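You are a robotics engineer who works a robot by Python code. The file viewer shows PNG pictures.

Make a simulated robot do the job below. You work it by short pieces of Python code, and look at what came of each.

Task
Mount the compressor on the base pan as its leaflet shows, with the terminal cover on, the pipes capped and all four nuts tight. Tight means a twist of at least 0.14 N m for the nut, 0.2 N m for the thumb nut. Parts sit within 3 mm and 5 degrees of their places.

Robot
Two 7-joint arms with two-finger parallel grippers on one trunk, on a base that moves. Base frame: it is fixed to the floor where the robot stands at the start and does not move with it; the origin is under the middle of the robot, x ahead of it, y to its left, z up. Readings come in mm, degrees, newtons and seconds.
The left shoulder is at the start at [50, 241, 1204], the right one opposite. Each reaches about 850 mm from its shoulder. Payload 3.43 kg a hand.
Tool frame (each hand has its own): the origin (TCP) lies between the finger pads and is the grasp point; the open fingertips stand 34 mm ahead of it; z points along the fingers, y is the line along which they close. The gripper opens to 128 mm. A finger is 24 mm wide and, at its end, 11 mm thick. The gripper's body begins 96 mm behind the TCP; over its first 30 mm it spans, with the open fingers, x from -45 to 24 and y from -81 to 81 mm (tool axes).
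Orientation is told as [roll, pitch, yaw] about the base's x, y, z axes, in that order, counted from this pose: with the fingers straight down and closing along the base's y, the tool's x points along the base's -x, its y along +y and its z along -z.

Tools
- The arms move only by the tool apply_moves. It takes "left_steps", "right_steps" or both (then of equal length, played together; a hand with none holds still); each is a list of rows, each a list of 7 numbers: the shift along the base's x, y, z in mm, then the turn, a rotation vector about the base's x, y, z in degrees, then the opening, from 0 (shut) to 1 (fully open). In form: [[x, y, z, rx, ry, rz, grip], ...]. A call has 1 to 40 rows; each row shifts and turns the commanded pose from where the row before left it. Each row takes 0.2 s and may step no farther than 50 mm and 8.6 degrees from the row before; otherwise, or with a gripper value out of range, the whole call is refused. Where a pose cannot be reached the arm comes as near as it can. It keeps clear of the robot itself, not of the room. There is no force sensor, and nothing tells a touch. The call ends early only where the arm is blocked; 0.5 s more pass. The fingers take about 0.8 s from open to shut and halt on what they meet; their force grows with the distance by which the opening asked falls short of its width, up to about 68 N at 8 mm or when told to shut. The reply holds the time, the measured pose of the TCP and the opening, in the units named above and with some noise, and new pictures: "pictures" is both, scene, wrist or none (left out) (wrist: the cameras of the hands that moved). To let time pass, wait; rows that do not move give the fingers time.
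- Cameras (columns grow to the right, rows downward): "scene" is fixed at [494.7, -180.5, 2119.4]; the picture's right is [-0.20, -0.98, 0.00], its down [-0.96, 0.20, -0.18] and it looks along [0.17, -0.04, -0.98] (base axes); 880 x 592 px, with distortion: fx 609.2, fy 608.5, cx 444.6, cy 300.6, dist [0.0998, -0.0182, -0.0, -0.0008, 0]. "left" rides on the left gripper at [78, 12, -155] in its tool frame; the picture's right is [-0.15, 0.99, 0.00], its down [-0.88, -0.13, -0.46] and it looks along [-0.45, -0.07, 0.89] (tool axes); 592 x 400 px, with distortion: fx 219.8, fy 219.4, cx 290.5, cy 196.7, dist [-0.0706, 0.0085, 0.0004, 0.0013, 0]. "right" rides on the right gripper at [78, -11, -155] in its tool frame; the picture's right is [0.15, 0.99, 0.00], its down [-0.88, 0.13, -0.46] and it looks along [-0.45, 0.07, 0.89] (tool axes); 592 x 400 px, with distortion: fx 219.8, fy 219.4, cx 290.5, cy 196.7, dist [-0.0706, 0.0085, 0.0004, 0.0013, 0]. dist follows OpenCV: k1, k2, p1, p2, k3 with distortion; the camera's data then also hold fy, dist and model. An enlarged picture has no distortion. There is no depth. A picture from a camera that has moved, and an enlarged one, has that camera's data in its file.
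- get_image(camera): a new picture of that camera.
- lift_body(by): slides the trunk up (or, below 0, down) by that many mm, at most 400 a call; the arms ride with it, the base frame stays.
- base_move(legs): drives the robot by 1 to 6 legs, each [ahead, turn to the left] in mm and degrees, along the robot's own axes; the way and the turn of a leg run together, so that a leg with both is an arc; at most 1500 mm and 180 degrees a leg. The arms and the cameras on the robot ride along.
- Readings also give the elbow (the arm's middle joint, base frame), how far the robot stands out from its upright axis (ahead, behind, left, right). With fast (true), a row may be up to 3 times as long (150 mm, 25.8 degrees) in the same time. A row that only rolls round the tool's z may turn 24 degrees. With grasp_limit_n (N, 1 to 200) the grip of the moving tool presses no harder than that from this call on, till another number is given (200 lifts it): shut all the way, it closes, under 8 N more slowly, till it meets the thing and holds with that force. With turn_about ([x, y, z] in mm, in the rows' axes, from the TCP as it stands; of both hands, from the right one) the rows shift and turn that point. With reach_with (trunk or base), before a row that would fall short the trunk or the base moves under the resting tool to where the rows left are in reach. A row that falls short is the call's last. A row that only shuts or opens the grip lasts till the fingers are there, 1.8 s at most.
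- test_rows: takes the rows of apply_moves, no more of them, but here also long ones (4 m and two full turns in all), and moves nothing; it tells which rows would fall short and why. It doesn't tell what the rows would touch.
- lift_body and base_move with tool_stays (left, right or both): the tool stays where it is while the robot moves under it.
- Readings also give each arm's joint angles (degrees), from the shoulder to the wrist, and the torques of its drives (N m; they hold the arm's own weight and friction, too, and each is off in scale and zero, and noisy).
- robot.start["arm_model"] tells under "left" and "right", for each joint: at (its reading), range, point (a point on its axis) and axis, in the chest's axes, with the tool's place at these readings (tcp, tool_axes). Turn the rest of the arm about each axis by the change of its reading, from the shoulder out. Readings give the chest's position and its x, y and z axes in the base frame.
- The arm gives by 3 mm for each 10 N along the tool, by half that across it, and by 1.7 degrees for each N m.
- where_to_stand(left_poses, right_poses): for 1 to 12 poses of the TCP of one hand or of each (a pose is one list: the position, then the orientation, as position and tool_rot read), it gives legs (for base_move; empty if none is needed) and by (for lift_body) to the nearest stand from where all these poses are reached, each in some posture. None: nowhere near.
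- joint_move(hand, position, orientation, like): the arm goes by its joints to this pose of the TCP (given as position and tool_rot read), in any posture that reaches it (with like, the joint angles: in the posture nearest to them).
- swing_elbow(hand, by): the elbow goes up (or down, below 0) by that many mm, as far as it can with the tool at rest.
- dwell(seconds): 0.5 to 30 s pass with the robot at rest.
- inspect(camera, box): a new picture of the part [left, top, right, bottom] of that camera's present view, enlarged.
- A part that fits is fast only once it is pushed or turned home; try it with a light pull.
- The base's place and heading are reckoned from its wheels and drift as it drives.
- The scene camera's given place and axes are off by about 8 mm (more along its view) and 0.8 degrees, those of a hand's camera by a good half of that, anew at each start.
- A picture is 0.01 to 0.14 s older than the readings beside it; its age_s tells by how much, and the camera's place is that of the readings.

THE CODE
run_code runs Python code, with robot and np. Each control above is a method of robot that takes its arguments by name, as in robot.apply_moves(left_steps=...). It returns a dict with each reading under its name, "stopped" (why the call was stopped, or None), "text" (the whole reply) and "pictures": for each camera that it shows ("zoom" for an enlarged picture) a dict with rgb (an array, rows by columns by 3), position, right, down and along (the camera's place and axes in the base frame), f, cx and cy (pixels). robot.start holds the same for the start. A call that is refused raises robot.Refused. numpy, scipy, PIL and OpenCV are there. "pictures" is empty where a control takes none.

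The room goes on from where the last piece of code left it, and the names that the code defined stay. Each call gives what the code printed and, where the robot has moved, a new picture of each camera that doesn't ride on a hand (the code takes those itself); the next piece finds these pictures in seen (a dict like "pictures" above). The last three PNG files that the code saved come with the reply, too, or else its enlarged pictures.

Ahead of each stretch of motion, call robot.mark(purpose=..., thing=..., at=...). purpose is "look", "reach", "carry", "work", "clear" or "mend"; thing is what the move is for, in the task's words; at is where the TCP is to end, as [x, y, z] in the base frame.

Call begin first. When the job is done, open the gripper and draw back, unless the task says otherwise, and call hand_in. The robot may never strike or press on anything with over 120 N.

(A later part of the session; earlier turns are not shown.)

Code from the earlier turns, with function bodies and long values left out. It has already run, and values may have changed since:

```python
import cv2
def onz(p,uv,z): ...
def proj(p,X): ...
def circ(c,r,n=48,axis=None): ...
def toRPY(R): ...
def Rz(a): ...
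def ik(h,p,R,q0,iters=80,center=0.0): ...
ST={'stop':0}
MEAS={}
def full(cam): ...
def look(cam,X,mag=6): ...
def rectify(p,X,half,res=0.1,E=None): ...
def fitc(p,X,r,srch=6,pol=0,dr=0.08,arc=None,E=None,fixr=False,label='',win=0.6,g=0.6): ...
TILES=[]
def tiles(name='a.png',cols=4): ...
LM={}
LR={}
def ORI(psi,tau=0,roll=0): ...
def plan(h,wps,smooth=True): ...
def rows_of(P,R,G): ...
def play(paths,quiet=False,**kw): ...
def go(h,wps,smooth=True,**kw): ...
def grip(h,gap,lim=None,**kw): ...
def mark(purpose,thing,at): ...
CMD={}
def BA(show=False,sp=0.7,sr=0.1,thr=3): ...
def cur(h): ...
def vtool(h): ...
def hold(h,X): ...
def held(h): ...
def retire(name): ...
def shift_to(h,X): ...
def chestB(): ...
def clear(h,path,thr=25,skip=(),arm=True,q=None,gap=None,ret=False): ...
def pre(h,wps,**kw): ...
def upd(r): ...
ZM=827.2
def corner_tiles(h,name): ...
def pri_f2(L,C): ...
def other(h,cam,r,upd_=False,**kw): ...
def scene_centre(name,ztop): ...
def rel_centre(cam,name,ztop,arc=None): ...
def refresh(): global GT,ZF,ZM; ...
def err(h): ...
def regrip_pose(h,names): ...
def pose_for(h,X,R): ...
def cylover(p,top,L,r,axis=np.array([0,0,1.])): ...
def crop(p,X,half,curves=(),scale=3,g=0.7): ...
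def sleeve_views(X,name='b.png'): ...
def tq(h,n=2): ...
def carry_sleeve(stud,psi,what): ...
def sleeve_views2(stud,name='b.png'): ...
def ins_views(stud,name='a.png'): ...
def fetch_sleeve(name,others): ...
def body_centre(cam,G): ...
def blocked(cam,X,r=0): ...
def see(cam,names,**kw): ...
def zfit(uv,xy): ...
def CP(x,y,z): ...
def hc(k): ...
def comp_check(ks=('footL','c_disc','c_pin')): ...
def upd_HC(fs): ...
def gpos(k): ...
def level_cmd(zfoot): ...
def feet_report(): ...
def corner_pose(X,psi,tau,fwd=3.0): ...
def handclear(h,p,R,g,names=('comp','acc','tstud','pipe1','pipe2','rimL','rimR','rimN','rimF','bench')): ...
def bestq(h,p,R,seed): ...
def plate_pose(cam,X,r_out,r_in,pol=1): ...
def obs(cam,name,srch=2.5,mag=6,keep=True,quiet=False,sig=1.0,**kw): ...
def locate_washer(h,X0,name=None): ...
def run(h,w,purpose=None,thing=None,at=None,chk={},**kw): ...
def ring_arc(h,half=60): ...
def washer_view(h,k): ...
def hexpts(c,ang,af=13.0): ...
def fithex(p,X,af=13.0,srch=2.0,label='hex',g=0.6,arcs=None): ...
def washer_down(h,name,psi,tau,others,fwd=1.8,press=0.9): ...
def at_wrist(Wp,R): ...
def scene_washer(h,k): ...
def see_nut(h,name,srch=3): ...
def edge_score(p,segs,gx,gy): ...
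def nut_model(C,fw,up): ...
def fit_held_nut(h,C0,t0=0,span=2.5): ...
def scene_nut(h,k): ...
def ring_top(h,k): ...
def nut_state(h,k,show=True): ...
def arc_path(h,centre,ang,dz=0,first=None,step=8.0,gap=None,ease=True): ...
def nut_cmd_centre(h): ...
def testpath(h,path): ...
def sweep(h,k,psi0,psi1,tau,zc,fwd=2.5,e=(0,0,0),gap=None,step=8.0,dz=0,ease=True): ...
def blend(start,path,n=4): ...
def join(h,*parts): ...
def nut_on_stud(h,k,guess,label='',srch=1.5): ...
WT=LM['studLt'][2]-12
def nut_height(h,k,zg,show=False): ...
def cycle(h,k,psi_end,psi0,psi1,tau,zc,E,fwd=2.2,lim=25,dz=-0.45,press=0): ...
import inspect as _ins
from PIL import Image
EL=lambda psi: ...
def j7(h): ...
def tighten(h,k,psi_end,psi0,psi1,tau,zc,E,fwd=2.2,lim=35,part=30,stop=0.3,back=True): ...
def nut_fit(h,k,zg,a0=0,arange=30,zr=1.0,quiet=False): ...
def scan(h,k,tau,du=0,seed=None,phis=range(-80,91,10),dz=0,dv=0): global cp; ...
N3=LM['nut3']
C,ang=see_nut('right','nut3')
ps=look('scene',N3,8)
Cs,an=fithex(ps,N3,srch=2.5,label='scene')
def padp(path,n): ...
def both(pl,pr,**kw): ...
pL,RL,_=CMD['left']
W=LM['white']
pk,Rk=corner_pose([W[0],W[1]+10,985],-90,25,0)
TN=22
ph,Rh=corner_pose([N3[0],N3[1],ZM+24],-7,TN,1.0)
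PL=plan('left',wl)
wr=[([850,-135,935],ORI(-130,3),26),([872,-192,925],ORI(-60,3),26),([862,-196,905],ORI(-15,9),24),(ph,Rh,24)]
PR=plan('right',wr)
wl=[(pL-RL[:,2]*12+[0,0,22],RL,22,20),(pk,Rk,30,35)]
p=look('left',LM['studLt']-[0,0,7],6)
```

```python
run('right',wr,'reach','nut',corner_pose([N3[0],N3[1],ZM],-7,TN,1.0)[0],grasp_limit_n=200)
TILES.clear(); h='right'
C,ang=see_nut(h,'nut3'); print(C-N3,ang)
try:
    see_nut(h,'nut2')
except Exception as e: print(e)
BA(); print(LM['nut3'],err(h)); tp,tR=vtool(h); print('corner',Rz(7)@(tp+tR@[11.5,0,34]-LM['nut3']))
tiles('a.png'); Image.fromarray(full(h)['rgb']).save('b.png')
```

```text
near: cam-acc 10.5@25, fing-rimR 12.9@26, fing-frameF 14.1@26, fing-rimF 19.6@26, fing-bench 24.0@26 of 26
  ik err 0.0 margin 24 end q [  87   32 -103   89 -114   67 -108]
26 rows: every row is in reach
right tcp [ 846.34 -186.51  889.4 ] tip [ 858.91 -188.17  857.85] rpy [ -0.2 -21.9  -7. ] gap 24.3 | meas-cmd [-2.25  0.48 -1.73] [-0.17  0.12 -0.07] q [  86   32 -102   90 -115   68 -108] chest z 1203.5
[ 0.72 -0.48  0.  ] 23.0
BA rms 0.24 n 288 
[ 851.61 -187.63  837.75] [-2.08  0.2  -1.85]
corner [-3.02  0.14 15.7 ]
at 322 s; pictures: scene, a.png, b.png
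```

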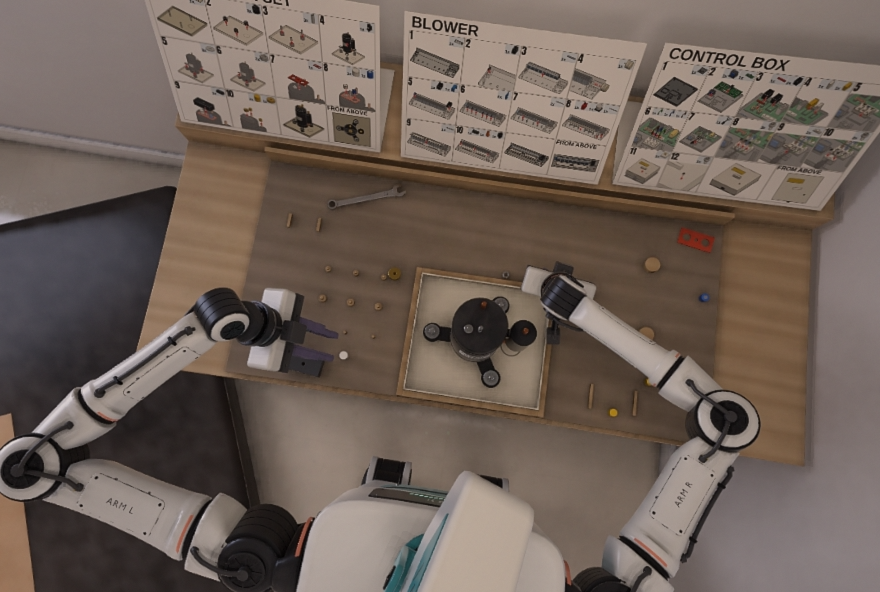

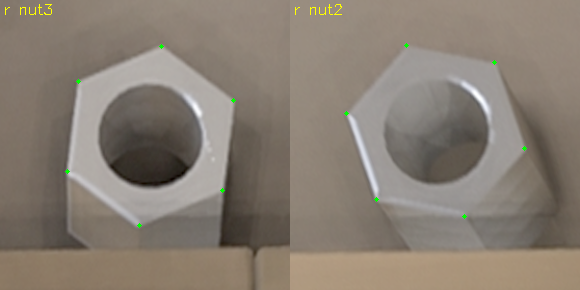

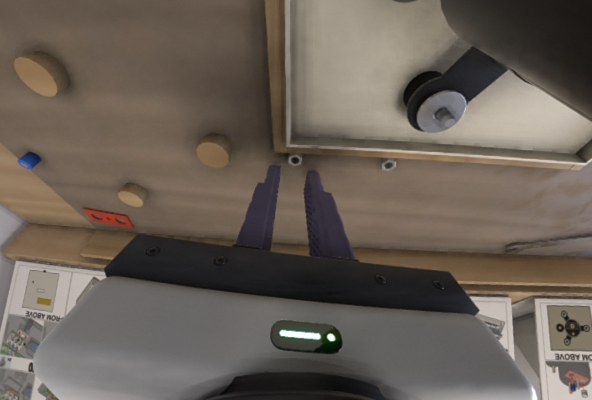

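```python
N3=LM['nut3']; pw,Rw=corner_pose([N3[0],N3[1],ZM+0.9],-7,TN,1.9); e=err(h)
w=[(pw-e+[0,0,5],Rw,21,10),(pw-e,None,None,4)]; run(h,w,'reach','nut',pw)
TILES.clear(); C,ang=see_nut(h,'nut3'); see_nut(h,'nut2'); ring_top(h,'F'); BA(); tp,tR=vtool(h); print('corner',Rz(7)@(tp+tR@[11.5,0,34]-LM['nut3']),err(h),tq(h))
tiles('a.png'); p=look(h,N3,6); Image.fromarray(crop(p,N3,120,[],3,0.6)).save('b.png')
```

```text
near: fing-bench 2.8@5, fing-rimR 5.2@5, fing-frameF 5.8@5, fing-rimF 11.1@5, cam-acc 12.1@0 of 5
  ik err 0.0 margin 44 end q [  84   31 -103   88 -116   66 -108]
5 rows: every row is in reach
right tcp [ 845.78 -187.88  867.6 ] tip [ 858.35 -189.55  836.05] rpy [ -0.2 -21.9  -7. ] gap 21.2 | meas-cmd [-3.97 -0.53 -2.28] [-0.17  0.12 -0.07] q [  84   31 -103   88 -116   66 -107] chest z 1203.5
304 right fF d [-0.78 -0.19] r 19.73 sd 0.04 n 18 w 3 REJECTED
BA rms 0.24 n 290 
corner [-2.21 -1.   -5.21] [-2.55 -0.75 -1.59] [array([14.32,  0.23,  7.78,  0.42, -0.31, -0.08,  0.02]), array([14.6 , -0.1 ,  7.67,  0.17, -0.28, -0.14, -0.03])]
at 323 s; pictures: scene, a.png, b.png
```

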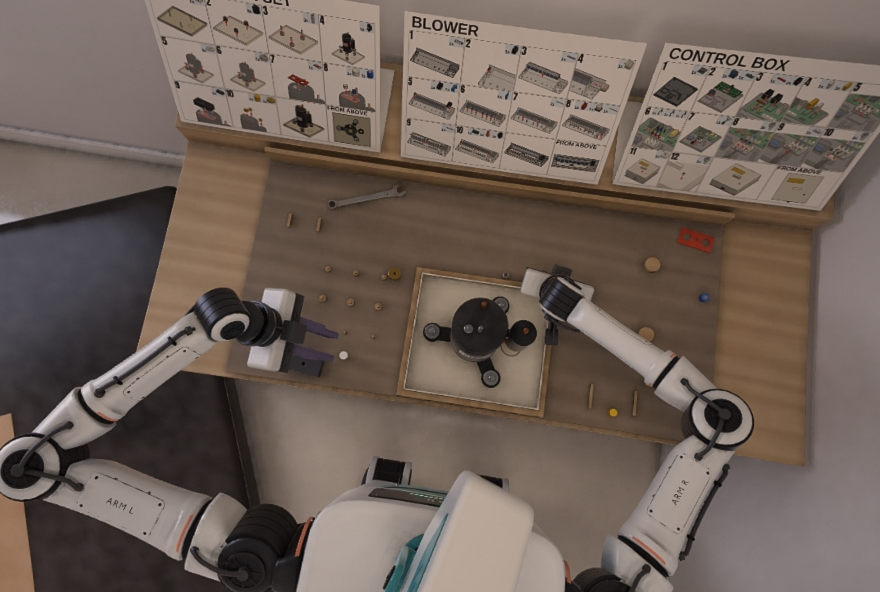

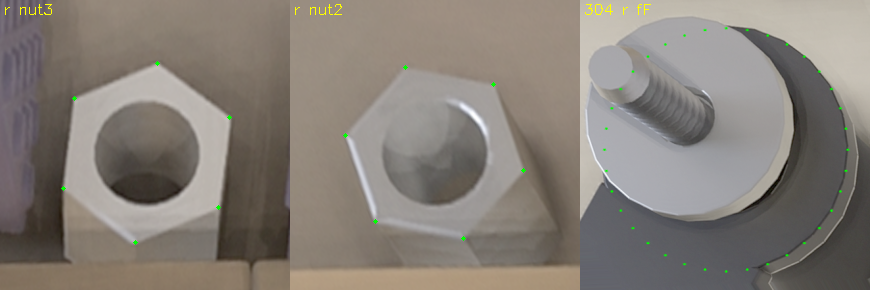

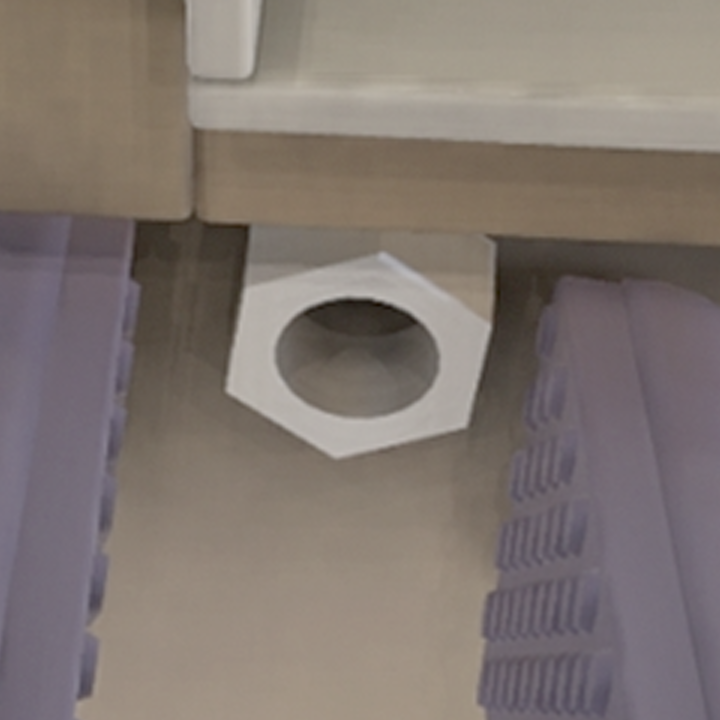

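```python
mark('reach','nut',pw); grip(h,0,lim=20); TILES.clear(); see_nut(h,'nut2'); BA(); TILES.clear()
tp,tR=vtool(h); C0=LM['nut3'].copy(); C0=C0-tR[:,1]*((C0-tp)@tR[:,1]); retire('nut3')
C,t_,up=fit_held_nut(h,C0,0,1.5); hold(h,C); print(C-C0,MEAS[h][2],err(h))
tiles('a.png',3)
SN=LM['studNt']; PSN=38
def nutpose(X,psi,tau): 
    R=ORI(psi,tau); return pose_for(h,X,R)-err(h),R
w=[(CMD[h][0]+[2,-2,25],None,None,14),(*nutpose([815,-245,905],0,TN),None),(*nutpose([700,-270,912],15,TN),None),(*nutpose([620,-190,912],32,TN),None),(*nutpose([SN[0]-3,SN[1]-12,902],PSN,TN),None,20),(*nutpose(SN+[0,0,6.5+6],PSN,TN),None,8)]
t=pre(h,w)
```

```text
right tcp [ 845.75 -187.79  867.5 ] tip [ 858.32 -189.45  835.95] rpy [ -0.2 -21.9  -7. ] gap 12.2 | meas-cmd [-4.   -0.44 -2.38] [-0.17  0.12 -0.07] q [  84   31 -103   88 -116   66 -107] chest z 1203.5
BA rms 0.24 n 291 
held nut: shift [-0.24  0.44] pitch -1.5 in tool [ 6.83 -0.24 30.07]
[ 0.3  -0.28  0.29] 12.2 [-2.9  -0.88 -1.5 ]
near: fing-bench 2.8@0, fing-rimR 5.3@0, fing-frameF 6.2@0, fing-studN 8.8@18, fing-rimF 11.1@0, body-acc 12.2@18, cam-acc 12.3@0, fing-comp 14.3@18, fing-wN 20.7@18 of 18
  ik err 0.0 margin 2 end q [  89   39 -103  135 -120   70 -116]
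18 rows: every row is in reach
at 325 s; pictures: scene, a.png
```

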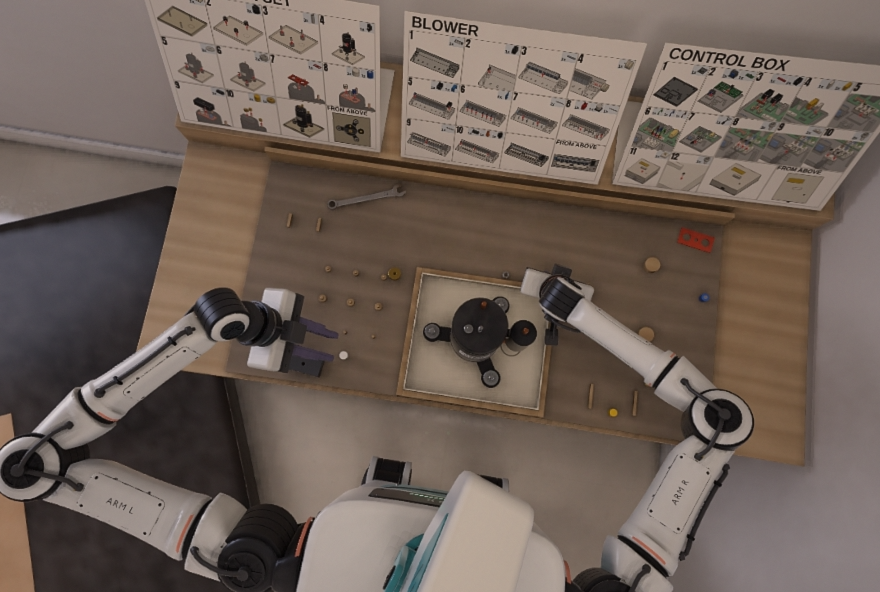

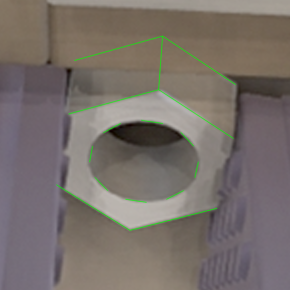

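```python
run(h,w,'carry','nut onto the near stud',nutpose(SN+[0,0,1],PSN,TN)[0]+err(h))
TILES.clear(); ring_top(h,'N'); BA(); TILES.clear()
C,t_,up=fit_held_nut(h,held(h),0,1.5); hold(h,C); print('nut-stud',C-SN,err(h))
for cam in ('right','left','scene'):
    p=look(cam,SN+[0,0,4],6 if cam!='scene' else 8); TILES.append(cv2.resize(crop(p,SN+[0,0,4],100 if cam=='right' else 70,[circ(SN,2.95),circ(C,4.25)],4,0.6),(290,290),interpolation=cv2.INTER_AREA))
tiles('a.png',4); Image.fromarray(full(h)['rgb']).save('b.png')
```

```text
near: fing-bench 2.8@0, fing-rimR 5.3@0, fing-frameF 6.2@0, fing-studN 8.8@18, fing-rimF 11.1@0, body-acc 12.2@18, cam-acc 12.3@0, fing-comp 14.3@18, fing-wN 20.7@18 of 18
  ik err 0.0 margin 2 end q [  89   39 -103  135 -120   70 -116]
18 rows: every row is in reach
right tcp [620.98 -92.42 925.4 ] tip [630.94 -84.57 893.85] rpy [  0.2 -21.9  37.7] gap 12.2 | meas-cmd [-2.34  1.56 -0.37] [ 0.09  0.19 -0.23] q [  88   38 -103  135 -121   71 -115] chest z 1206.7
BA rms 0.24 n 292 
held nut: shift [0.06 0.  ] pitch -1.0 in tool [ 6.82 -0.19 30.06]
nut-stud [ 0.05  1.69 12.95] [-2.77  0.71 -1.06]
at 329 s; pictures: scene, a.png, b.png
```

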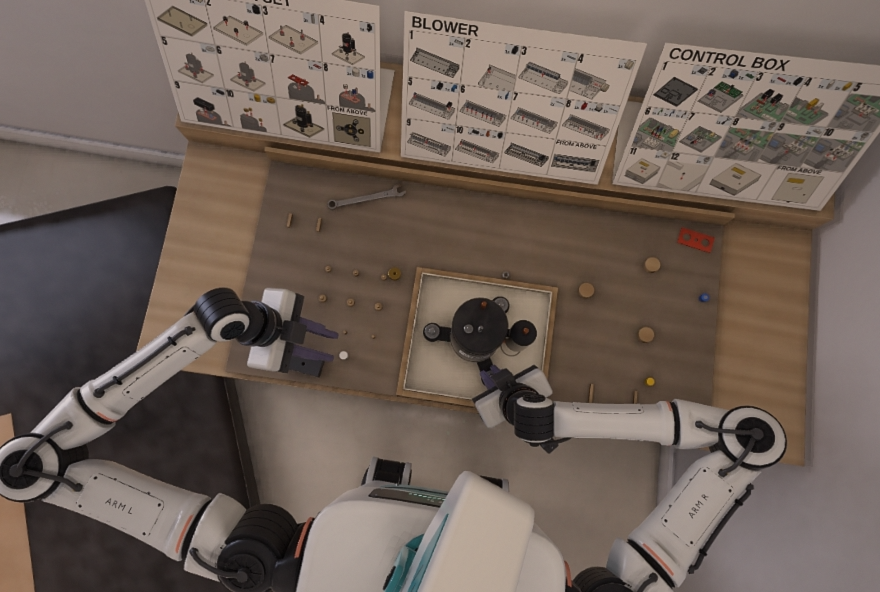

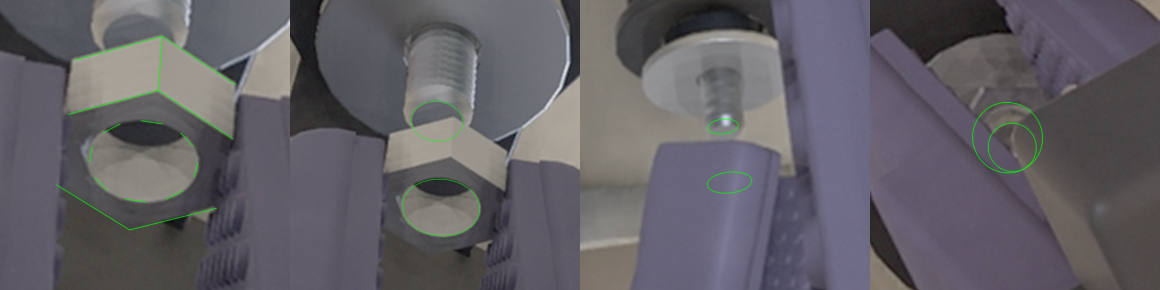

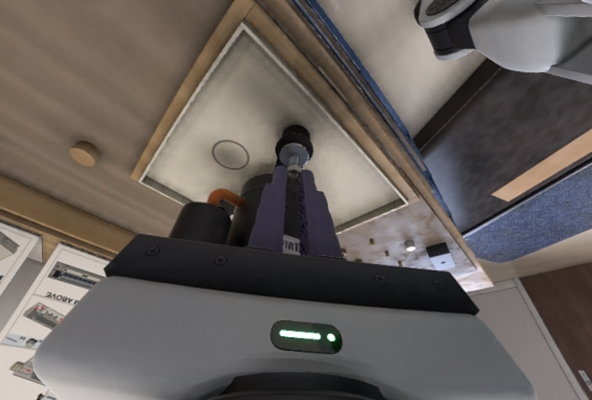

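```python
TILES.clear()
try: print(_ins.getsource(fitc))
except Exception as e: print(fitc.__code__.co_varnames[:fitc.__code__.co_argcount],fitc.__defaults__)
ps=look('scene',C,8); Image.fromarray(crop(ps,C,75,[circ(C,4.25),hexpts(C,PSN+30,13)+hexpts(C,PSN+30,13)[:1] if isinstance(hexpts(C,PSN+30,13),list) else np.vstack([hexpts(C,PSN+30,13),hexpts(C,PSN+30,13)[:1]])],5,0.5)).save('a.png')
f=obs('left','studNt',quiet=False) if 'studNt' in LR else None
BA(); tp,tR=vtool(h); g=MEAS[h][2]/2
segs=[[tp+tR@[x,s*g,34],tp+tR@[x,s*(g+11),34]] for x in (-12,12) for s in (1,-1)]+[[tp+tR@[12,s*y,34],tp+tR@[-12,s*y,34]] for s in (1,-1) for y in (g,g+11)]+[[tp+tR@[x,s*g,34],tp+tR@[x,s*g,10]] for x in (-12,12) for s in (1,-1)]
p=look('left',SN+[0,0,4],6); Image.fromarray(crop(p,SN+[0,0,4],75,segs+[circ(SN,2.95)],5,0.6)).save('b.png')
```

```text
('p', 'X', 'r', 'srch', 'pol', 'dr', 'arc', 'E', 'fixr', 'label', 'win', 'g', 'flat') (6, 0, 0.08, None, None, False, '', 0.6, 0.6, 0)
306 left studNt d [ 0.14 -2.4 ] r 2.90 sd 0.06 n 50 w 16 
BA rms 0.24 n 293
at 329 s; pictures: a.png, b.png
```

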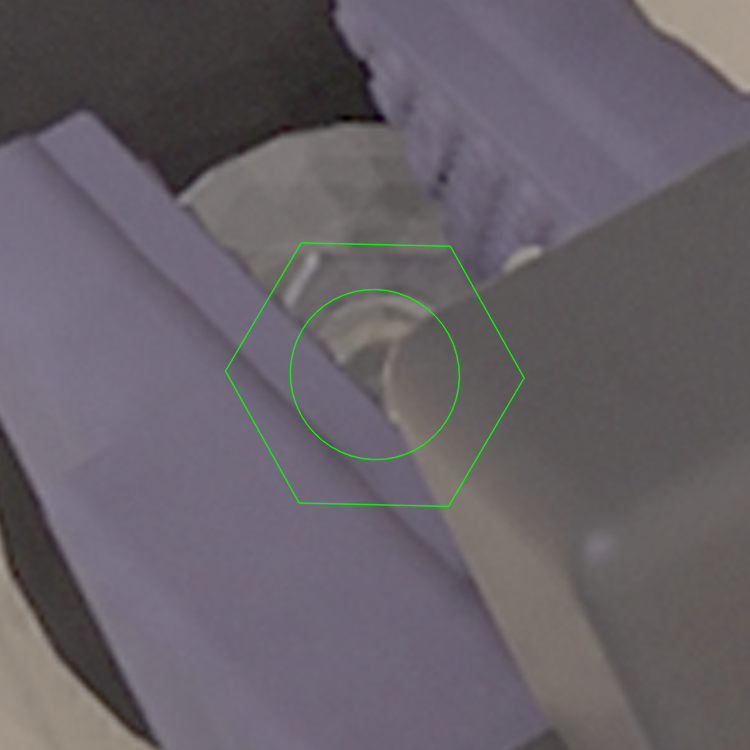

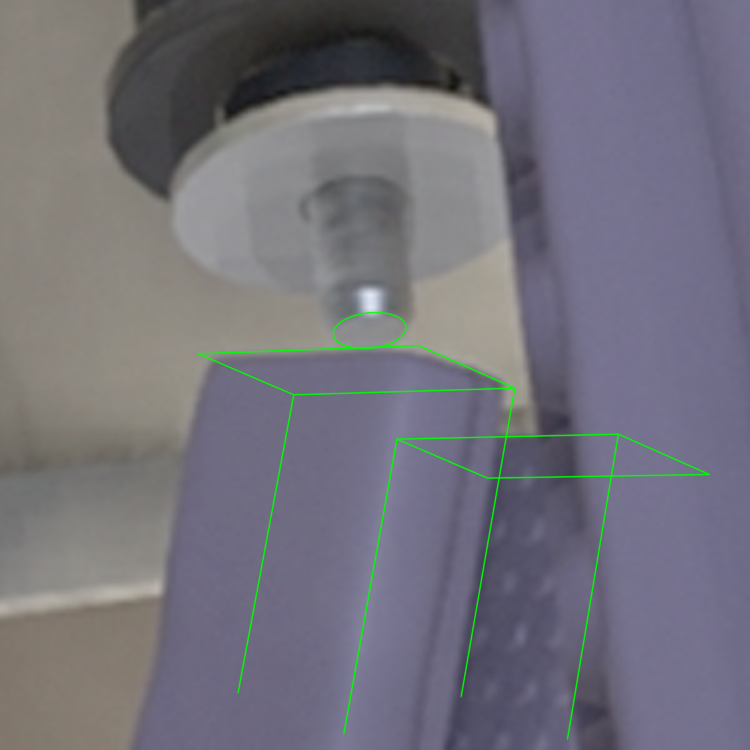

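```python
hold(h,held(h)+np.array([-0.4,-0.3,0.4]))
tg=shift_to(h,SN+[0,0,7.8]); go(h,[(tg,None,None,3)])
def views_N(k='N',cams=('right','left','scene')):
    S=LM['stud%st'%k]; TILES.clear(); ring_top(h,k); BA(); TILES.clear(); C=held(h); print('nut-stud',C-S,'in heading axes',Rz(-toRPY(CMD[h][1])[2])@(C-S) if False else '', err(h),tq(h,1))
    for cam in cams:
        hx=np.array(hexpts(C,PSN+30,13)); 
        p=look(cam,S+[0,0,1],6 if cam!='scene' else 8); TILES.append(cv2.resize(crop(p,S+[0,0,1],100 if cam=='right' else 75,[circ(S,2.95),circ(C,4.25),circ(S-[0,0,12],15)]+([np.vstack([hx,hx[:1]])] if cam=='scene' else []),4,0.55),(400,400),interpolation=cv2.INTER_AREA))
    Image.fromarray(np.hstack(TILES)).save('a.png'); TILES.clear()
views_N()
```

```text
right tcp [621.69 -96.1  918.6 ] tip [631.7  -88.22 887.08] rpy [  0.2 -22.   37.7] gap 12.2 | meas-cmd [-1.97 -0.74 -1.61] [ 0.15  0.11 -0.23] q [  87   39 -104  135 -122   70 -115] chest z 1206.7
BA rms 0.24 n 294 
nut-stud [ 0.04 -0.61  7.  ] in heading axes  [-2.74  0.08 -1.84] [array([10.19,  1.02,  6.5 ,  1.44, -0.29, -0.18, -0.01])]
at 330 s; pictures: scene, a.png
```

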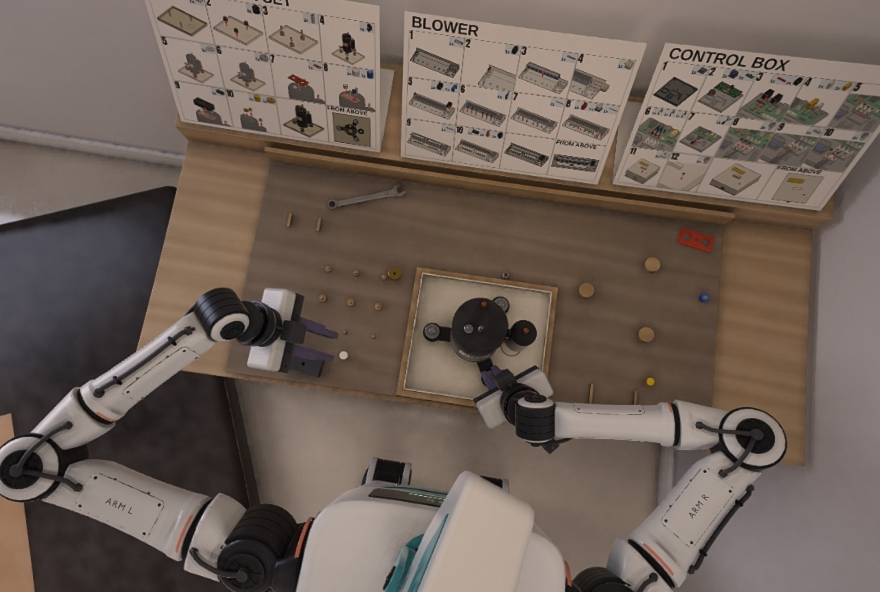

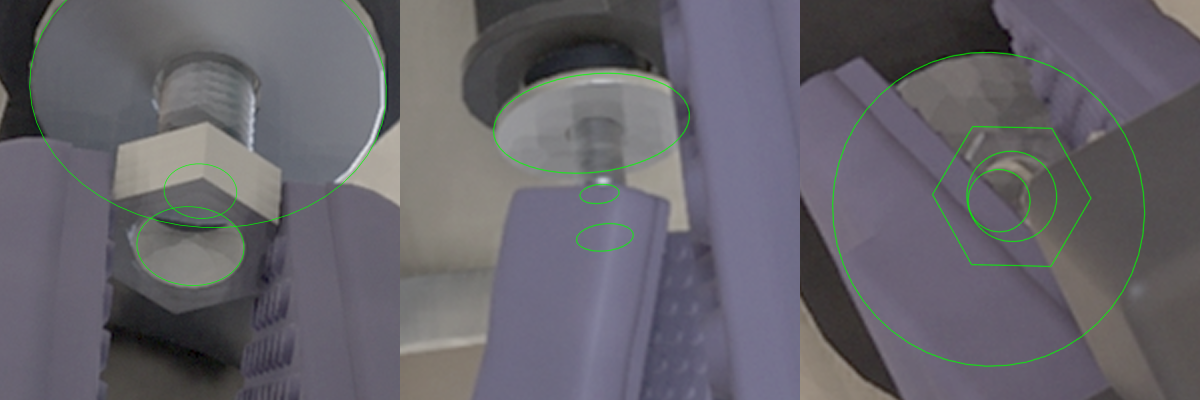

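```python
C=held(h); hx=np.array(hexpts(C,PSN+30,13))
ims=[]
for i in range(4):
    ps=look('scene',SN+[0,0,1],8); im,e1,e2,n=rectify(ps,np.r_[SN[:2],C[2]],16,0.04); ims.append(im.astype(float))
im=np.mean(ims,0); im=np.clip((im-20)*255/(150-20),0,255).astype(np.uint8)
def px(q): return (int((q-SN)@e1/0.04+n),int((q-SN)@e2/0.04+n))
print(e1,e2,n)
for q in hx: cv2.circle(im,px(q),3,(0,255,0),-1)
for q in circ(C,4.25)[::4]: cv2.circle(im,px(np.array(q)),2,(0,255,0),-1)
for q in circ(SN-[0,0,12],15)[::2]:
    q=onz(ps,proj(ps,np.array(q)),C[2]); cv2.circle(im,px(np.array(q)),2,(255,0,0),-1)
cv2.drawMarker(im,(n,n),(255,255,0),0,12,1)
Image.fromarray(im).save('a.png')
```

```text
[ 0. -1.  0.] [-1.  0.  0.] 400
at 330 s; pictures: a.png
```

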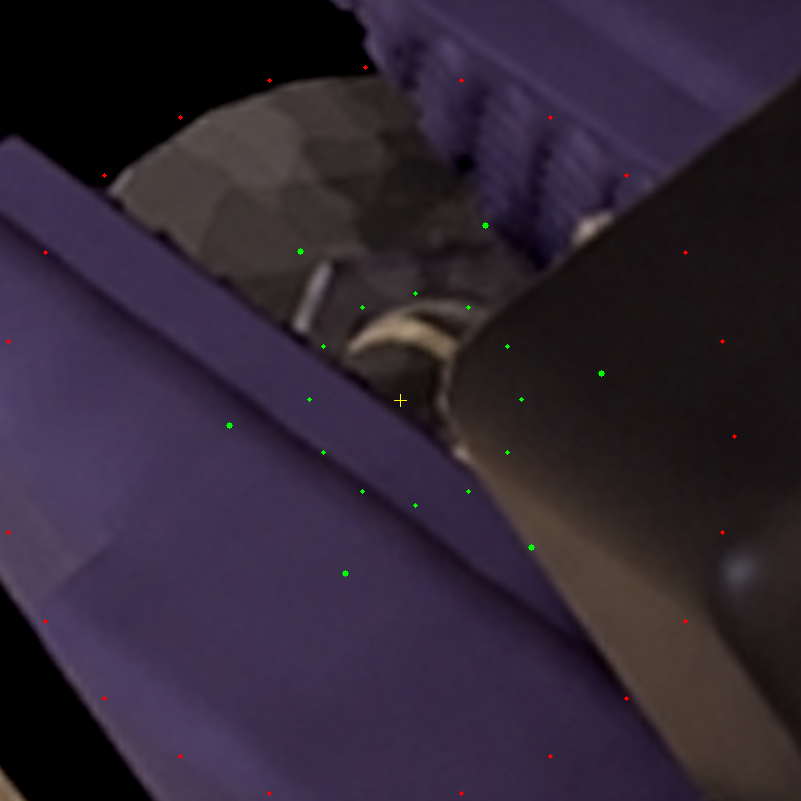

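```python
p0=CMD[h][0]; go(h,[(p0+[0.4,1.0,-0.8],None,None,1.2),(p0+[0.4,1.0,-7.5],None,None,2)])
views_N()
```

```text
right tcp [620.5 -94.3 909.7] tip [630.46 -86.45 878.15] rpy [  0.2 -21.9  37.7] gap 12.2 | meas-cmd [-3.56  0.06 -3.01] [ 0.09  0.19 -0.23] q [  88   38 -105  135 -122   69 -115] chest z 1200.7
BA rms 0.24 n 295 
nut-stud [-0.15  0.01 -0.32] in heading axes  [-3.3  -0.38 -1.66] [array([11.21,  1.56,  7.6 ,  0.56, -0.71, -0.15, -0.06])]
at 332 s; pictures: scene, a.png
```

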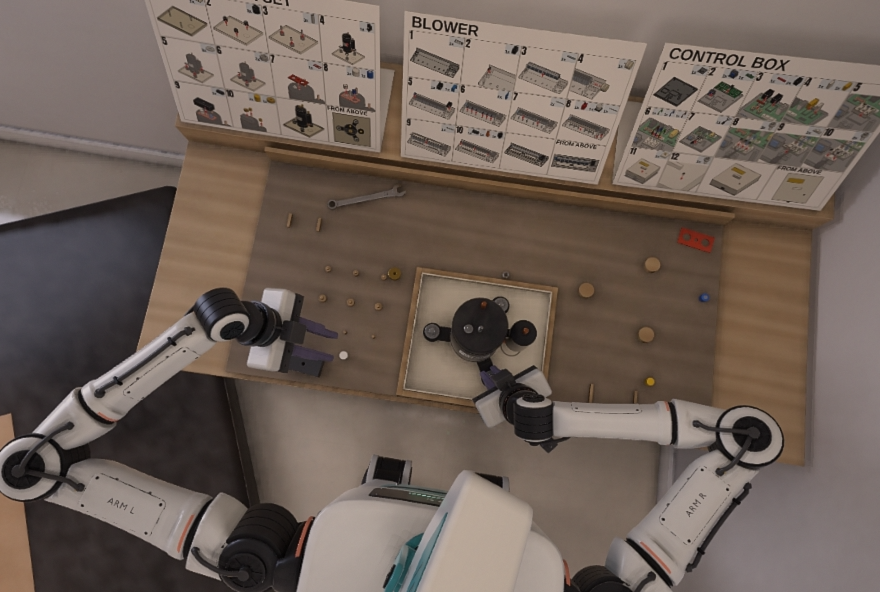

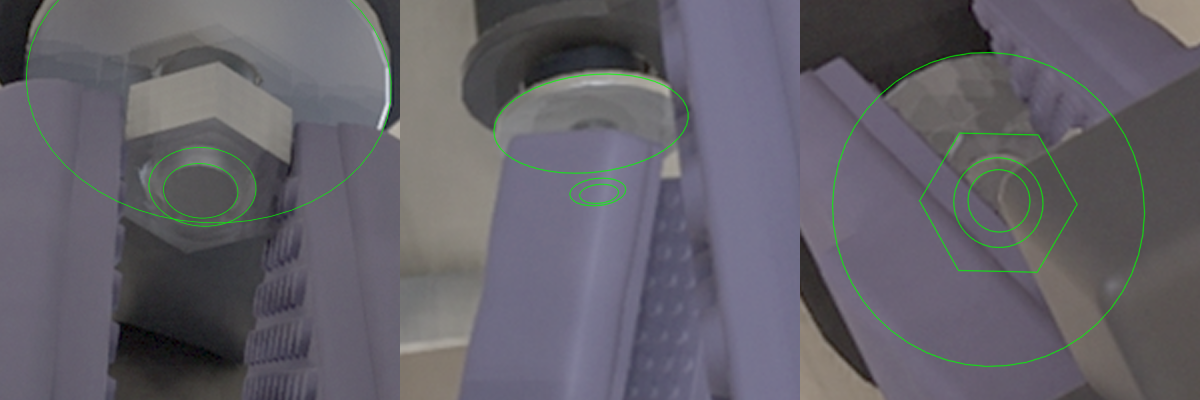

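```python
cc=nut_cmd_centre(h); P,Rs,G=arc_path(h,cc,-52,step=7); P[:,2]-=3.9*np.minimum(1,np.arange(len(P))/4)
clear(h,(P,Rs,G),skip=('studN',)); assert testpath(h,(P,Rs,G))
mark('work','nut on the near stud',P[-1]); play({h:(P,Rs,G)},quiet=True)
TILES.clear(); zN,sl,aN=nut_fit(h,'N',-2.2,0,4,1.6); print(err(h),ST['r']['right_joint angles']); tiles('a.png',3)
```

```text
near: fing-wN 3.7@4, body-comp 6.0@10, fing-comp 6.8@10, body-acc 11.1@0, fing-ftN 12.7@4, fing-gN 14.4@4 of 10
  ik err 0.0 margin 9 end q [  82   21  -99  128 -122   97  -59]
N nut top -0.83 slip 1.1 (flats at psi -13.0) | off [ 0.85 -1.21] | corner [-2.15  0.37 -6.91] gap 12.2 | tq [9.21, 0.65, 4.82, 0.11, -0.07, 0.22, 0.04]
[-2.18 -1.54  1.45] [81.3, 21.4, -98.3, 128.5, -122.2, 97.7, -58.4]
at 334 s; pictures: scene, a.png
```

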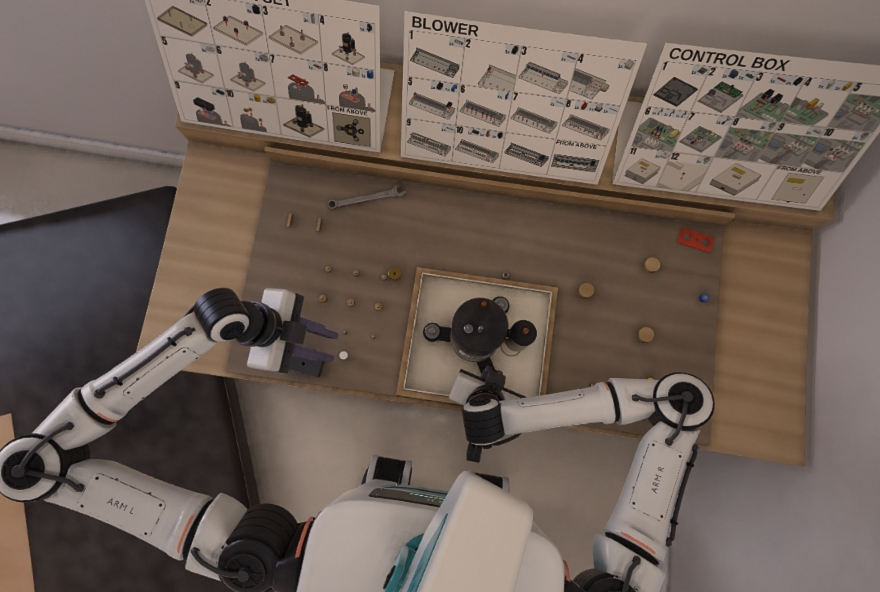

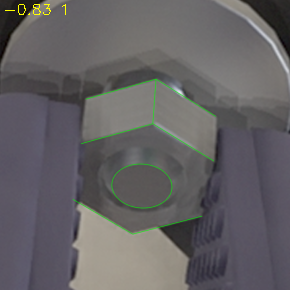

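```python
ER=lambda psi: np.array([-2.6,-0.6,-1.6])
def try_sweep(h,k,tau,a,b,E,psi_now,tau_now):
    S=LM['stud%st'%k]; P=[CMD[h][0]];Rs=[CMD[h][1]]
    for t in np.linspace(0,1,9)[1:]:
        psi=psi_now+(a-psi_now)*t; p,R=corner_pose([S[0],S[1],WT+4],psi,tau_now+(tau-tau_now)*min(1,2*t),2.2); P.append(p-E(psi)); Rs.append(R)
    for psi in np.linspace(a,b,16)[1:]:
        p,R=corner_pose([S[0],S[1],WT+4],psi,tau,2.2); P.append(p-E(psi)); Rs.append(R)
    path=(np.array(P),np.array(Rs),[21]*(len(P)-1)); print('tau',tau,a,b); clear(h,path,skip=('stud'+k,'w'+k,'ft'+k,'g'+k))
    print(robot.test_rows(**{h+'_steps':rows_of(*path)})['text'])
try_sweep(h,'N',33,60,-32,ER,-14,22)
try_sweep(h,'N',36,64,-38,ER,-14,22)
try_sweep(h,'N',40,71,-49,ER,-14,22)
tiles('a.png')
```

```text
tau 33 60 -32
near: fing-comp 4.0@23, body-comp 6.0@0, body-acc 8.3@8 of 23
  ik err 0.1 margin 0 end q [  76    9  -99  122 -127  115  -37]
every row is in reach
tau 36 64 -38
near: fing-comp 3.8@23, body-comp 6.0@0, body-acc 9.9@8 of 23
  ik err 0.3 margin 0 end q [  80    5 -103  119 -122  115  -28]
every row is in reach
tau 40 71 -49
near: fing-comp 3.2@23, body-comp 4.5@23, body-acc 9.5@8 of 23
  ik err 11.0 margin 0 end q [  84   -2 -107  111 -113  115  -17]
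right hand would fall short: row 4, 5, 12, 13, 14, 15, 16 (row 4: joint 4 at its end (1 is at the shoulder); short by 4.0 mm and 6.0 degrees; another posture of the arm reaches the last pose; with reach_with the robot looks for a place from which the rows are in reach)
at 334 s; pictures: scene
```

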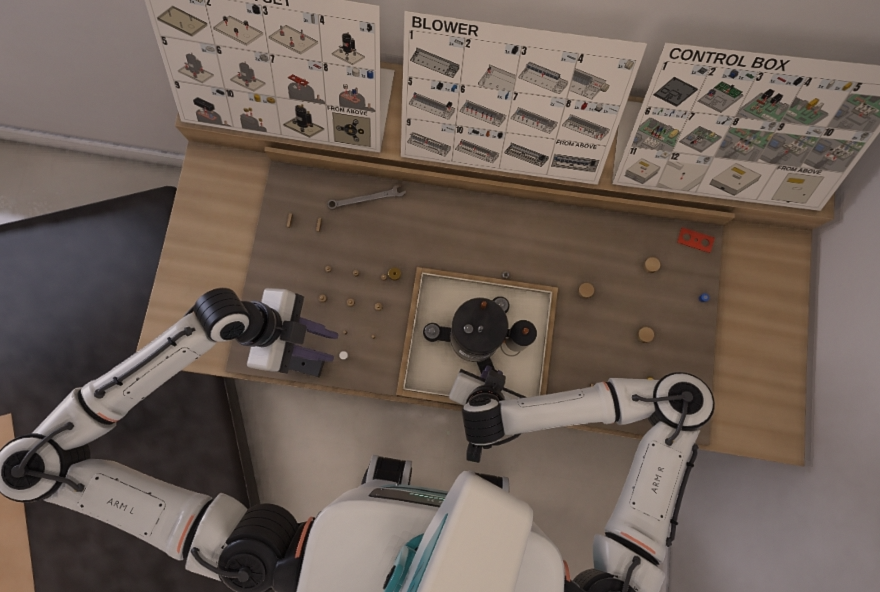

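```python
cp0,cR=chestB()
def margins(h,k,tau,a,b,d,q=None):
    S=LM['stud%st'%k]; q=np.array(ST['r'][h+'_joint angles']) if q is None else np.array(q,float); c=cp0+d; Q=[];E_=[]
    for psi in np.r_[np.linspace(b,a,13),np.linspace(a,b,13)]:
        p,R=corner_pose([S[0],S[1],WT+3],psi,tau,2.2); q,e_,mg,pts=ik(h,(p-c)@cR,cR.T@R,q,iters=40,center=0.3); Q.append(q);E_.append(e_)
    Q=np.array(Q); print('tau',tau,(a,b),d,'err %.1f'%max(E_),'min',Q.min(0).round(),'max',Q.max(0).round())
for d in ([0,0,0],[0,0,24],[-35,0,0],[-35,0,24],[-60,0,24]):
    margins(h,'N',33,61,-29,np.array(d)); margins(h,'N',40,72,-48,np.array(d))
tiles('a.png')
```

```text
tau 33 (61, -29) [0 0 0] err 0.0 min [  72.    1. -121.  124. -146.   47. -146.] max [ 103.   53.  -98.  142. -111.   89.  -25.]
tau 40 (72, -48) [0 0 0] err 12.2 min [  57.  -10. -133.  112. -161.   22. -160.] max [103.  59. -89. 144. -99.  95. -11.]
tau 33 (61, -29) [ 0  0 24] err 0.0 min [  66.    0. -123.  123. -152.   46. -145.] max [  98.   52.  -98.  140. -115.   90.  -24.]
tau 40 (72, -48) [ 0  0 24] err 10.9 min [  49.  -10. -132.  110. -164.   22. -157.] max [  98.   58.  -86.  143. -103.   96.  -11.]
tau 33 (61, -29) [-35   0   0] err 0.0 min [  76.    4. -119.  119. -143.   41. -150.] max [ 101.   50.  -99.  136. -113.   88.  -32.]
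tau 40 (72, -48) [-35   0   0] err 0.0 min [  64.   -7. -147.  107. -157.    8. -158.] max [ 116.   56.  -92.  140. -101.   95.  -18.]
tau 33 (61, -29) [-35   0  24] err 0.0 min [  71.    4. -120.  118. -148.   40. -149.] max [  97.   50.  -99.  134. -117.   89.  -32.]
tau 40 (72, -48) [-35   0  24] err 0.0 min [  57.   -7. -142.  105. -162.   11. -153.] max [ 108.   55.  -90.  137. -105.   95.  -17.]
tau 33 (61, -29) [-60   0  24] err 0.0 min [  73.    6. -119.  114. -145.   36. -152.] max [  96.   48. -100.  130. -118.   88.  -37.]
tau 40 (72, -48) [-60   0  24] err 15.9 min [  61.   -6. -147.  101. -159.    3. -151.] max [ 113.   54.  -92.  133. -107.   95.  -22.]
at 334 s; pictures: none, as the robot has not moved
```

```python
ER=lambda psi: np.array([-2.8,-0.2,-1.6]); TN=33
def sweep2(h,k,psi0,psi1,tau0,tau1,zc,fwd,E,gap):
    S=LM['stud%st'%k]; n=int(np.ceil(np.hypot(psi1-psi0,2*(tau1-tau0))/8)); s=np.linspace(0,1,n+1); s=np.r_[0,0,s,1,1]; s=.25*s[:-2]+.5*s[1:-1]+.25*s[2:]
    P=[];Rs=[]
    for t in s:
        psi=psi0+(psi1-psi0)*t; p,R=corner_pose([S[0],S[1],zc],psi,tau0+(tau1-tau0)*min(1,1.3*t),fwd); P.append(p-E(psi)); Rs.append(R)
    return np.array(P),np.array(Rs),[gap]*(len(s)-1)
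path=join(h,21,sweep2(h,'N',-14,47,22,TN,SN[2]+zN-5.0,2.2,ER,21)); clear(h,path,skip=('studN','wN')); assert testpath(h,path)
mark('work','nut on the near stud',path[0][-1]); play({h:path},quiet=True,grasp_limit_n=25)
TILES.clear(); zN,sl,aN=nut_fit(h,'N',-0.8,0,6,0.6); print(err(h),ST['r']['right_joint angles']); tiles('a.png',3)
```

```text
near: fing-comp 4.3@0, body-comp 6.0@0, fing-ftN 12.7@0, fing-gN 14.4@0 of 12
  ik err 0.0 margin 2 end q [  92   47 -116  140 -139   54 -117]
N nut top -0.83 slip -1.9 (flats at psi 45.2) | off [-1.37 -0.51] | corner [-1.14 -0.33 -5.9 ] gap 21.4 | tq [9.2, 0.15, 6.12, 2.21, -0.33, -0.17, 0.0]
[-3.39 -0.17 -1.7 ] [91.9, 46.8, -116.2, 140.8, -139.5, 54.9, -116.9]
at 337 s; pictures: scene, a.png
```

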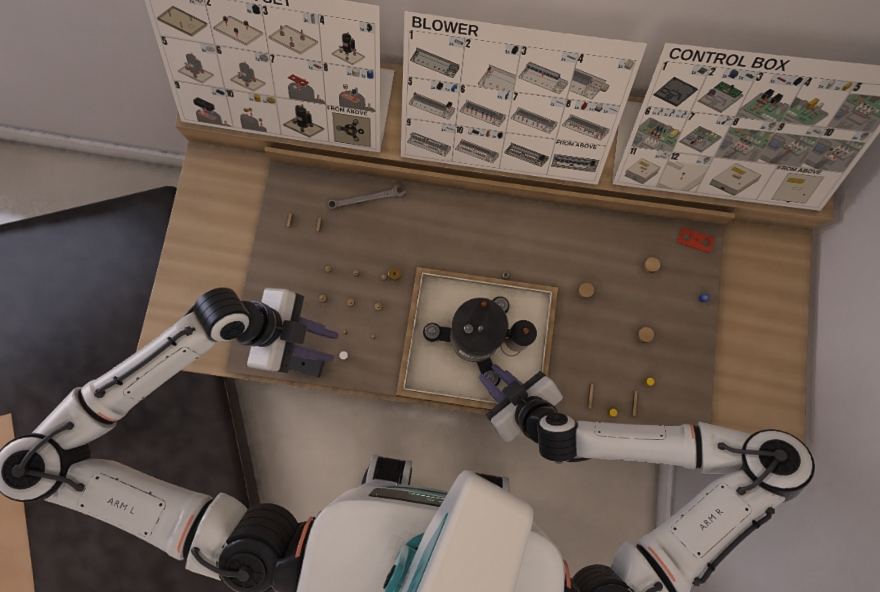

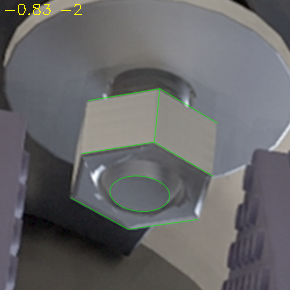

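```python
TILES.clear(); A0,A1=62,-30
zc=SN[2]+zN-5.1
path=join(h,0,sweep(h,'N',47,A1,TN,zc,2.2,ER,0,dz=-0.7,step=8.3)); assert testpath(h,path)
mark('work','nut on the near stud',path[0][-1]); play({h:path},quiet=True,grasp_limit_n=25)
zN,sl,aN=nut_fit(h,'N',zN-0.27,0,6,0.5); print(err(h),ST['r']['right_joint angles'])
cycle(h,'N',A1,A0,A1,TN,SN[2]+zN-5.2,ER,dz=-0.5)
zN,sl,aN=nut_fit(h,'N',zN-0.32,0,30,0.4); print(err(h),ST['r']['right_joint angles']); tiles('a.png',3)
```

```text
N nut top -1.05 slip 0.7 (flats at psi -29.6) | off [ 1.07 -0.66] | corner [-2.27  0.28 -5.31] gap 12.7 | tq [9.61, -0.03, 5.36, 1.27, -0.17, 0.02, 0.02]
[-1.8  -0.41 -0.33] [88.4, 6.7, -108.6, 123.9, -118.8, 104.2, -30.7]
N nut top -1.37 slip 27.0 (flats at psi -3.2) | off [ 2.7  -2.25] | corner [-4.83  0.1  -4.64] gap 13.8 | tq [11.88, 1.72, 5.26, -0.7, -0.56, 0.98, 0.01]
[-2.13 -1.08  0.57] [90.3, 6.3, -110.3, 123.9, -117.5, 101.4, -29.9]
at 349 s; pictures: scene, a.png
```

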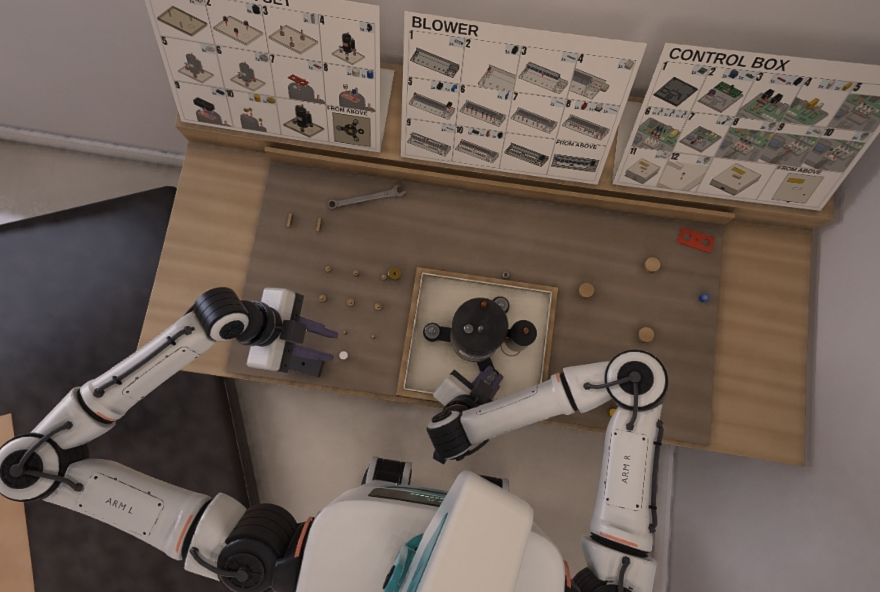

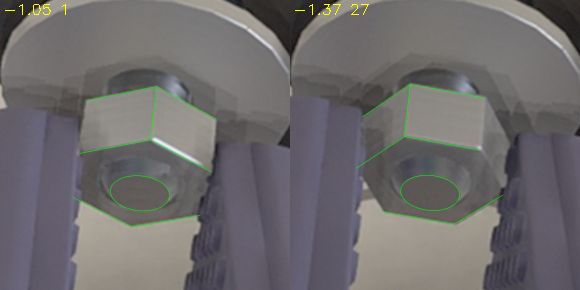

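```python
ER=lambda psi: np.array([-2.6,-0.5,np.interp(psi,[-30,62],[-0.4,-1.2])])
def rundown(h,k,z,A0,A1,tau,E,nmax,zstop=-5.1):
    S=LM['stud%st'%k]; adv=1.25*(A0-A1)/360
    for i in range(nmax):
        if z-adv<zstop-0.35: break
        cycle(h,k,A1,A0,A1,tau,max(S[2]+z-5.2,S[2]-11.0),E,dz=-adv)
        z1,sl,a=nut_fit(h,k,z-adv,0,30,0.5); print('    err',err(h),'t',ST['r']['time'])
        bad=MEAS[h][2]<10.5; z=0.5*z1+0.5*(z-adv)
        if bad: print('lost the nut'); break
    return z,a
TILES.clear(); zN,aN=rundown(h,'N',zN,A0,A1,TN,ER,6); print(zN); tiles('a.png',3)
```

```text
N nut top -2.49 slip 0.7 (flats at psi -29.7) | off [ 1.32 -0.12] | corner [-3.49  0.48 -7.18] gap 12.2 | tq [9.28, 0.57, 4.98, 0.94, -0.08, -0.24, -0.05]
    err [-2.27  0.68 -0.75] t 357.2
N nut top -2.09 slip 28.8 (flats at psi -1.5) | off [ 3.23 -2.45] | corner [-3.2   0.24 -7.01] gap 13.9 | tq [8.95, -0.77, 5.71, 2.53, 0.33, -0.4, 0.02]
    err [-0.35 -2.04  0.12] t 365.0
N nut top -2.52 slip 0.7 (flats at psi -29.7) | off [ 0.88 -0.17] | corner [-1.85  0.1  -7.94] gap 12.4 | tq [9.62, 0.19, 5.32, 1.09, -0.19, 0.01, 0.03]
    err [-1.46 -0.67 -0.6 ] t 373.3
N nut top -2.69 slip 28.7 (flats at psi -1.5) | off [ 0.72 -0.74] | corner [-2.08  0.38 -7.84] gap 13.6 | tq [10.27, -0.31, 5.56, 1.12, -0.28, 0.01, -0.01]
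    err [-1.76 -0.81 -0.24] t 381.1
N nut top -2.99 slip 1.0 (flats at psi -29.4) | off [-0.34 -0.32] | corner [-1.74  0.35 -8.03] gap 11.9 | tq [9.43, -0.74, 5.52, 2.24, 0.55, -0.03, -0.07]
    err [-2.78 -0.64 -0.25] t 388.9
N nut top -3.31 slip -33.1 (flats at psi -63.4) | off [0.62 0.32] | corner [-1.54  0.36 -8.27] gap 14.1 | tq [9.5, -0.51, 5.44, 1.32, 0.26, 0.13, -0.04]
    err [-1.5  -0.05 -0.19] t 397.1
-3.338557342448422
at 397 s; pictures: scene, a.png
```

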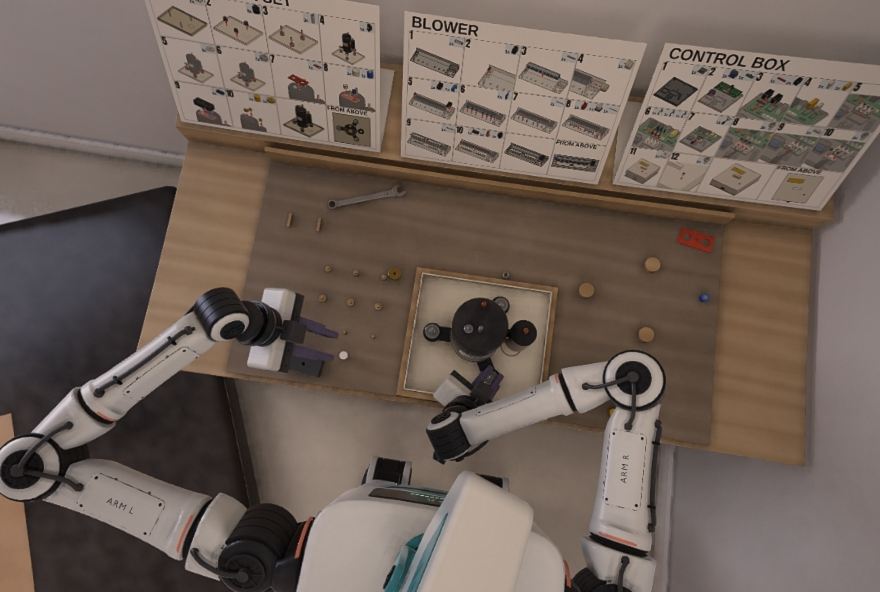

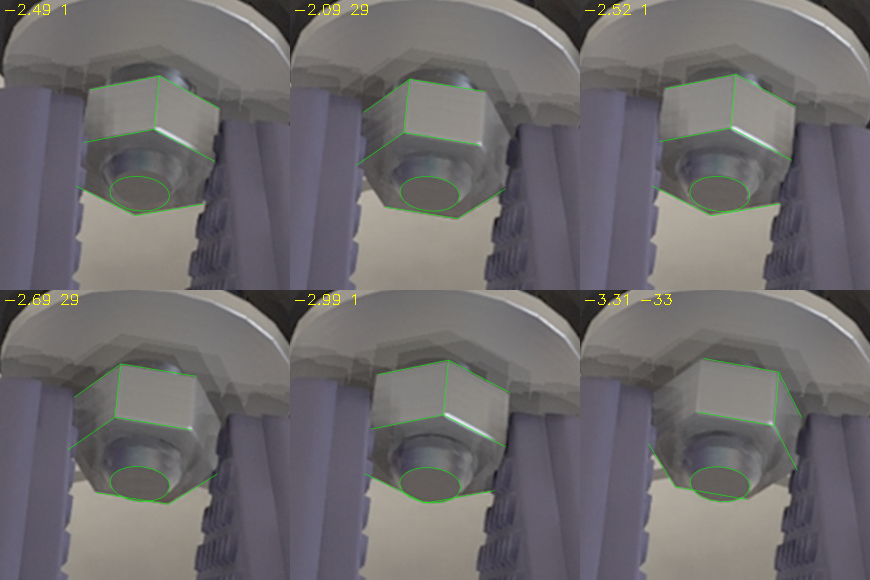

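```python
TILES.clear(); zN,aN=rundown(h,'N',zN,A0,A1,TN,ER,6,zstop=-5.05); print(zN); tiles('a.png',3)
```

```text
N nut top -3.56 slip 1.0 (flats at psi -29.3) | off [ 1.15 -1.21] | corner [-3.21  0.31 -7.77] gap 12.4 | tq [9.54, 0.07, 5.38, 0.83, -0.18, -0.04, -0.01]
    err [-2.25 -0.87  0.67] t 405.2
N nut top -3.87 slip 28.1 (flats at psi -2.3) | off [ 0.81 -0.64] | corner [-1.77  0.46 -8.67] gap 13.8 | tq [9.43, -0.28, 4.96, 1.08, 0.0, -0.31, 0.03]
    err [-1.48 -0.72 -0.04] t 413.0
N nut top -4.32 slip 1.1 (flats at psi -29.1) | off [ 3.13 -1.67] | corner [-4.28  0.18 -6.51] gap 12.1 | tq [10.04, 0.61, 5.45, 1.29, -0.14, -0.15, -0.04]
    err [-1.33 -0.75  2.44] t 421.1
N nut top -4.46 slip 28.1 (flats at psi -2.0) | off [-1.28 -0.04] | corner [-1.3   0.48 -9.7 ] gap 14.0 | tq [10.46, 0.63, 5.91, 1.14, -0.27, -0.01, 0.03]
    err [-3.03 -0.57 -0.35] t 429.2
N nut top -4.85 slip 2.2 (flats at psi -27.9) | off [ 1.56 -0.64] | corner [-3.    0.27 -8.77] gap 12.2 | tq [10.4, 0.57, 6.19, 1.36, -0.18, -0.1, 0.05]
    err [-1.59 -0.34  0.85] t 437.3
N nut top -5.02 slip 28.2 (flats at psi -1.9) | off [2.14 0.05] | corner [-2.71  0.38 -8.94] gap 13.7 | tq [9.22, -0.92, 5.46, 0.96, 0.07, 0.0, 0.05]
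    err [-0.84  0.08  1.  ] t 445.4
-5.093365216857173
at 445 s; pictures: scene, a.png
```

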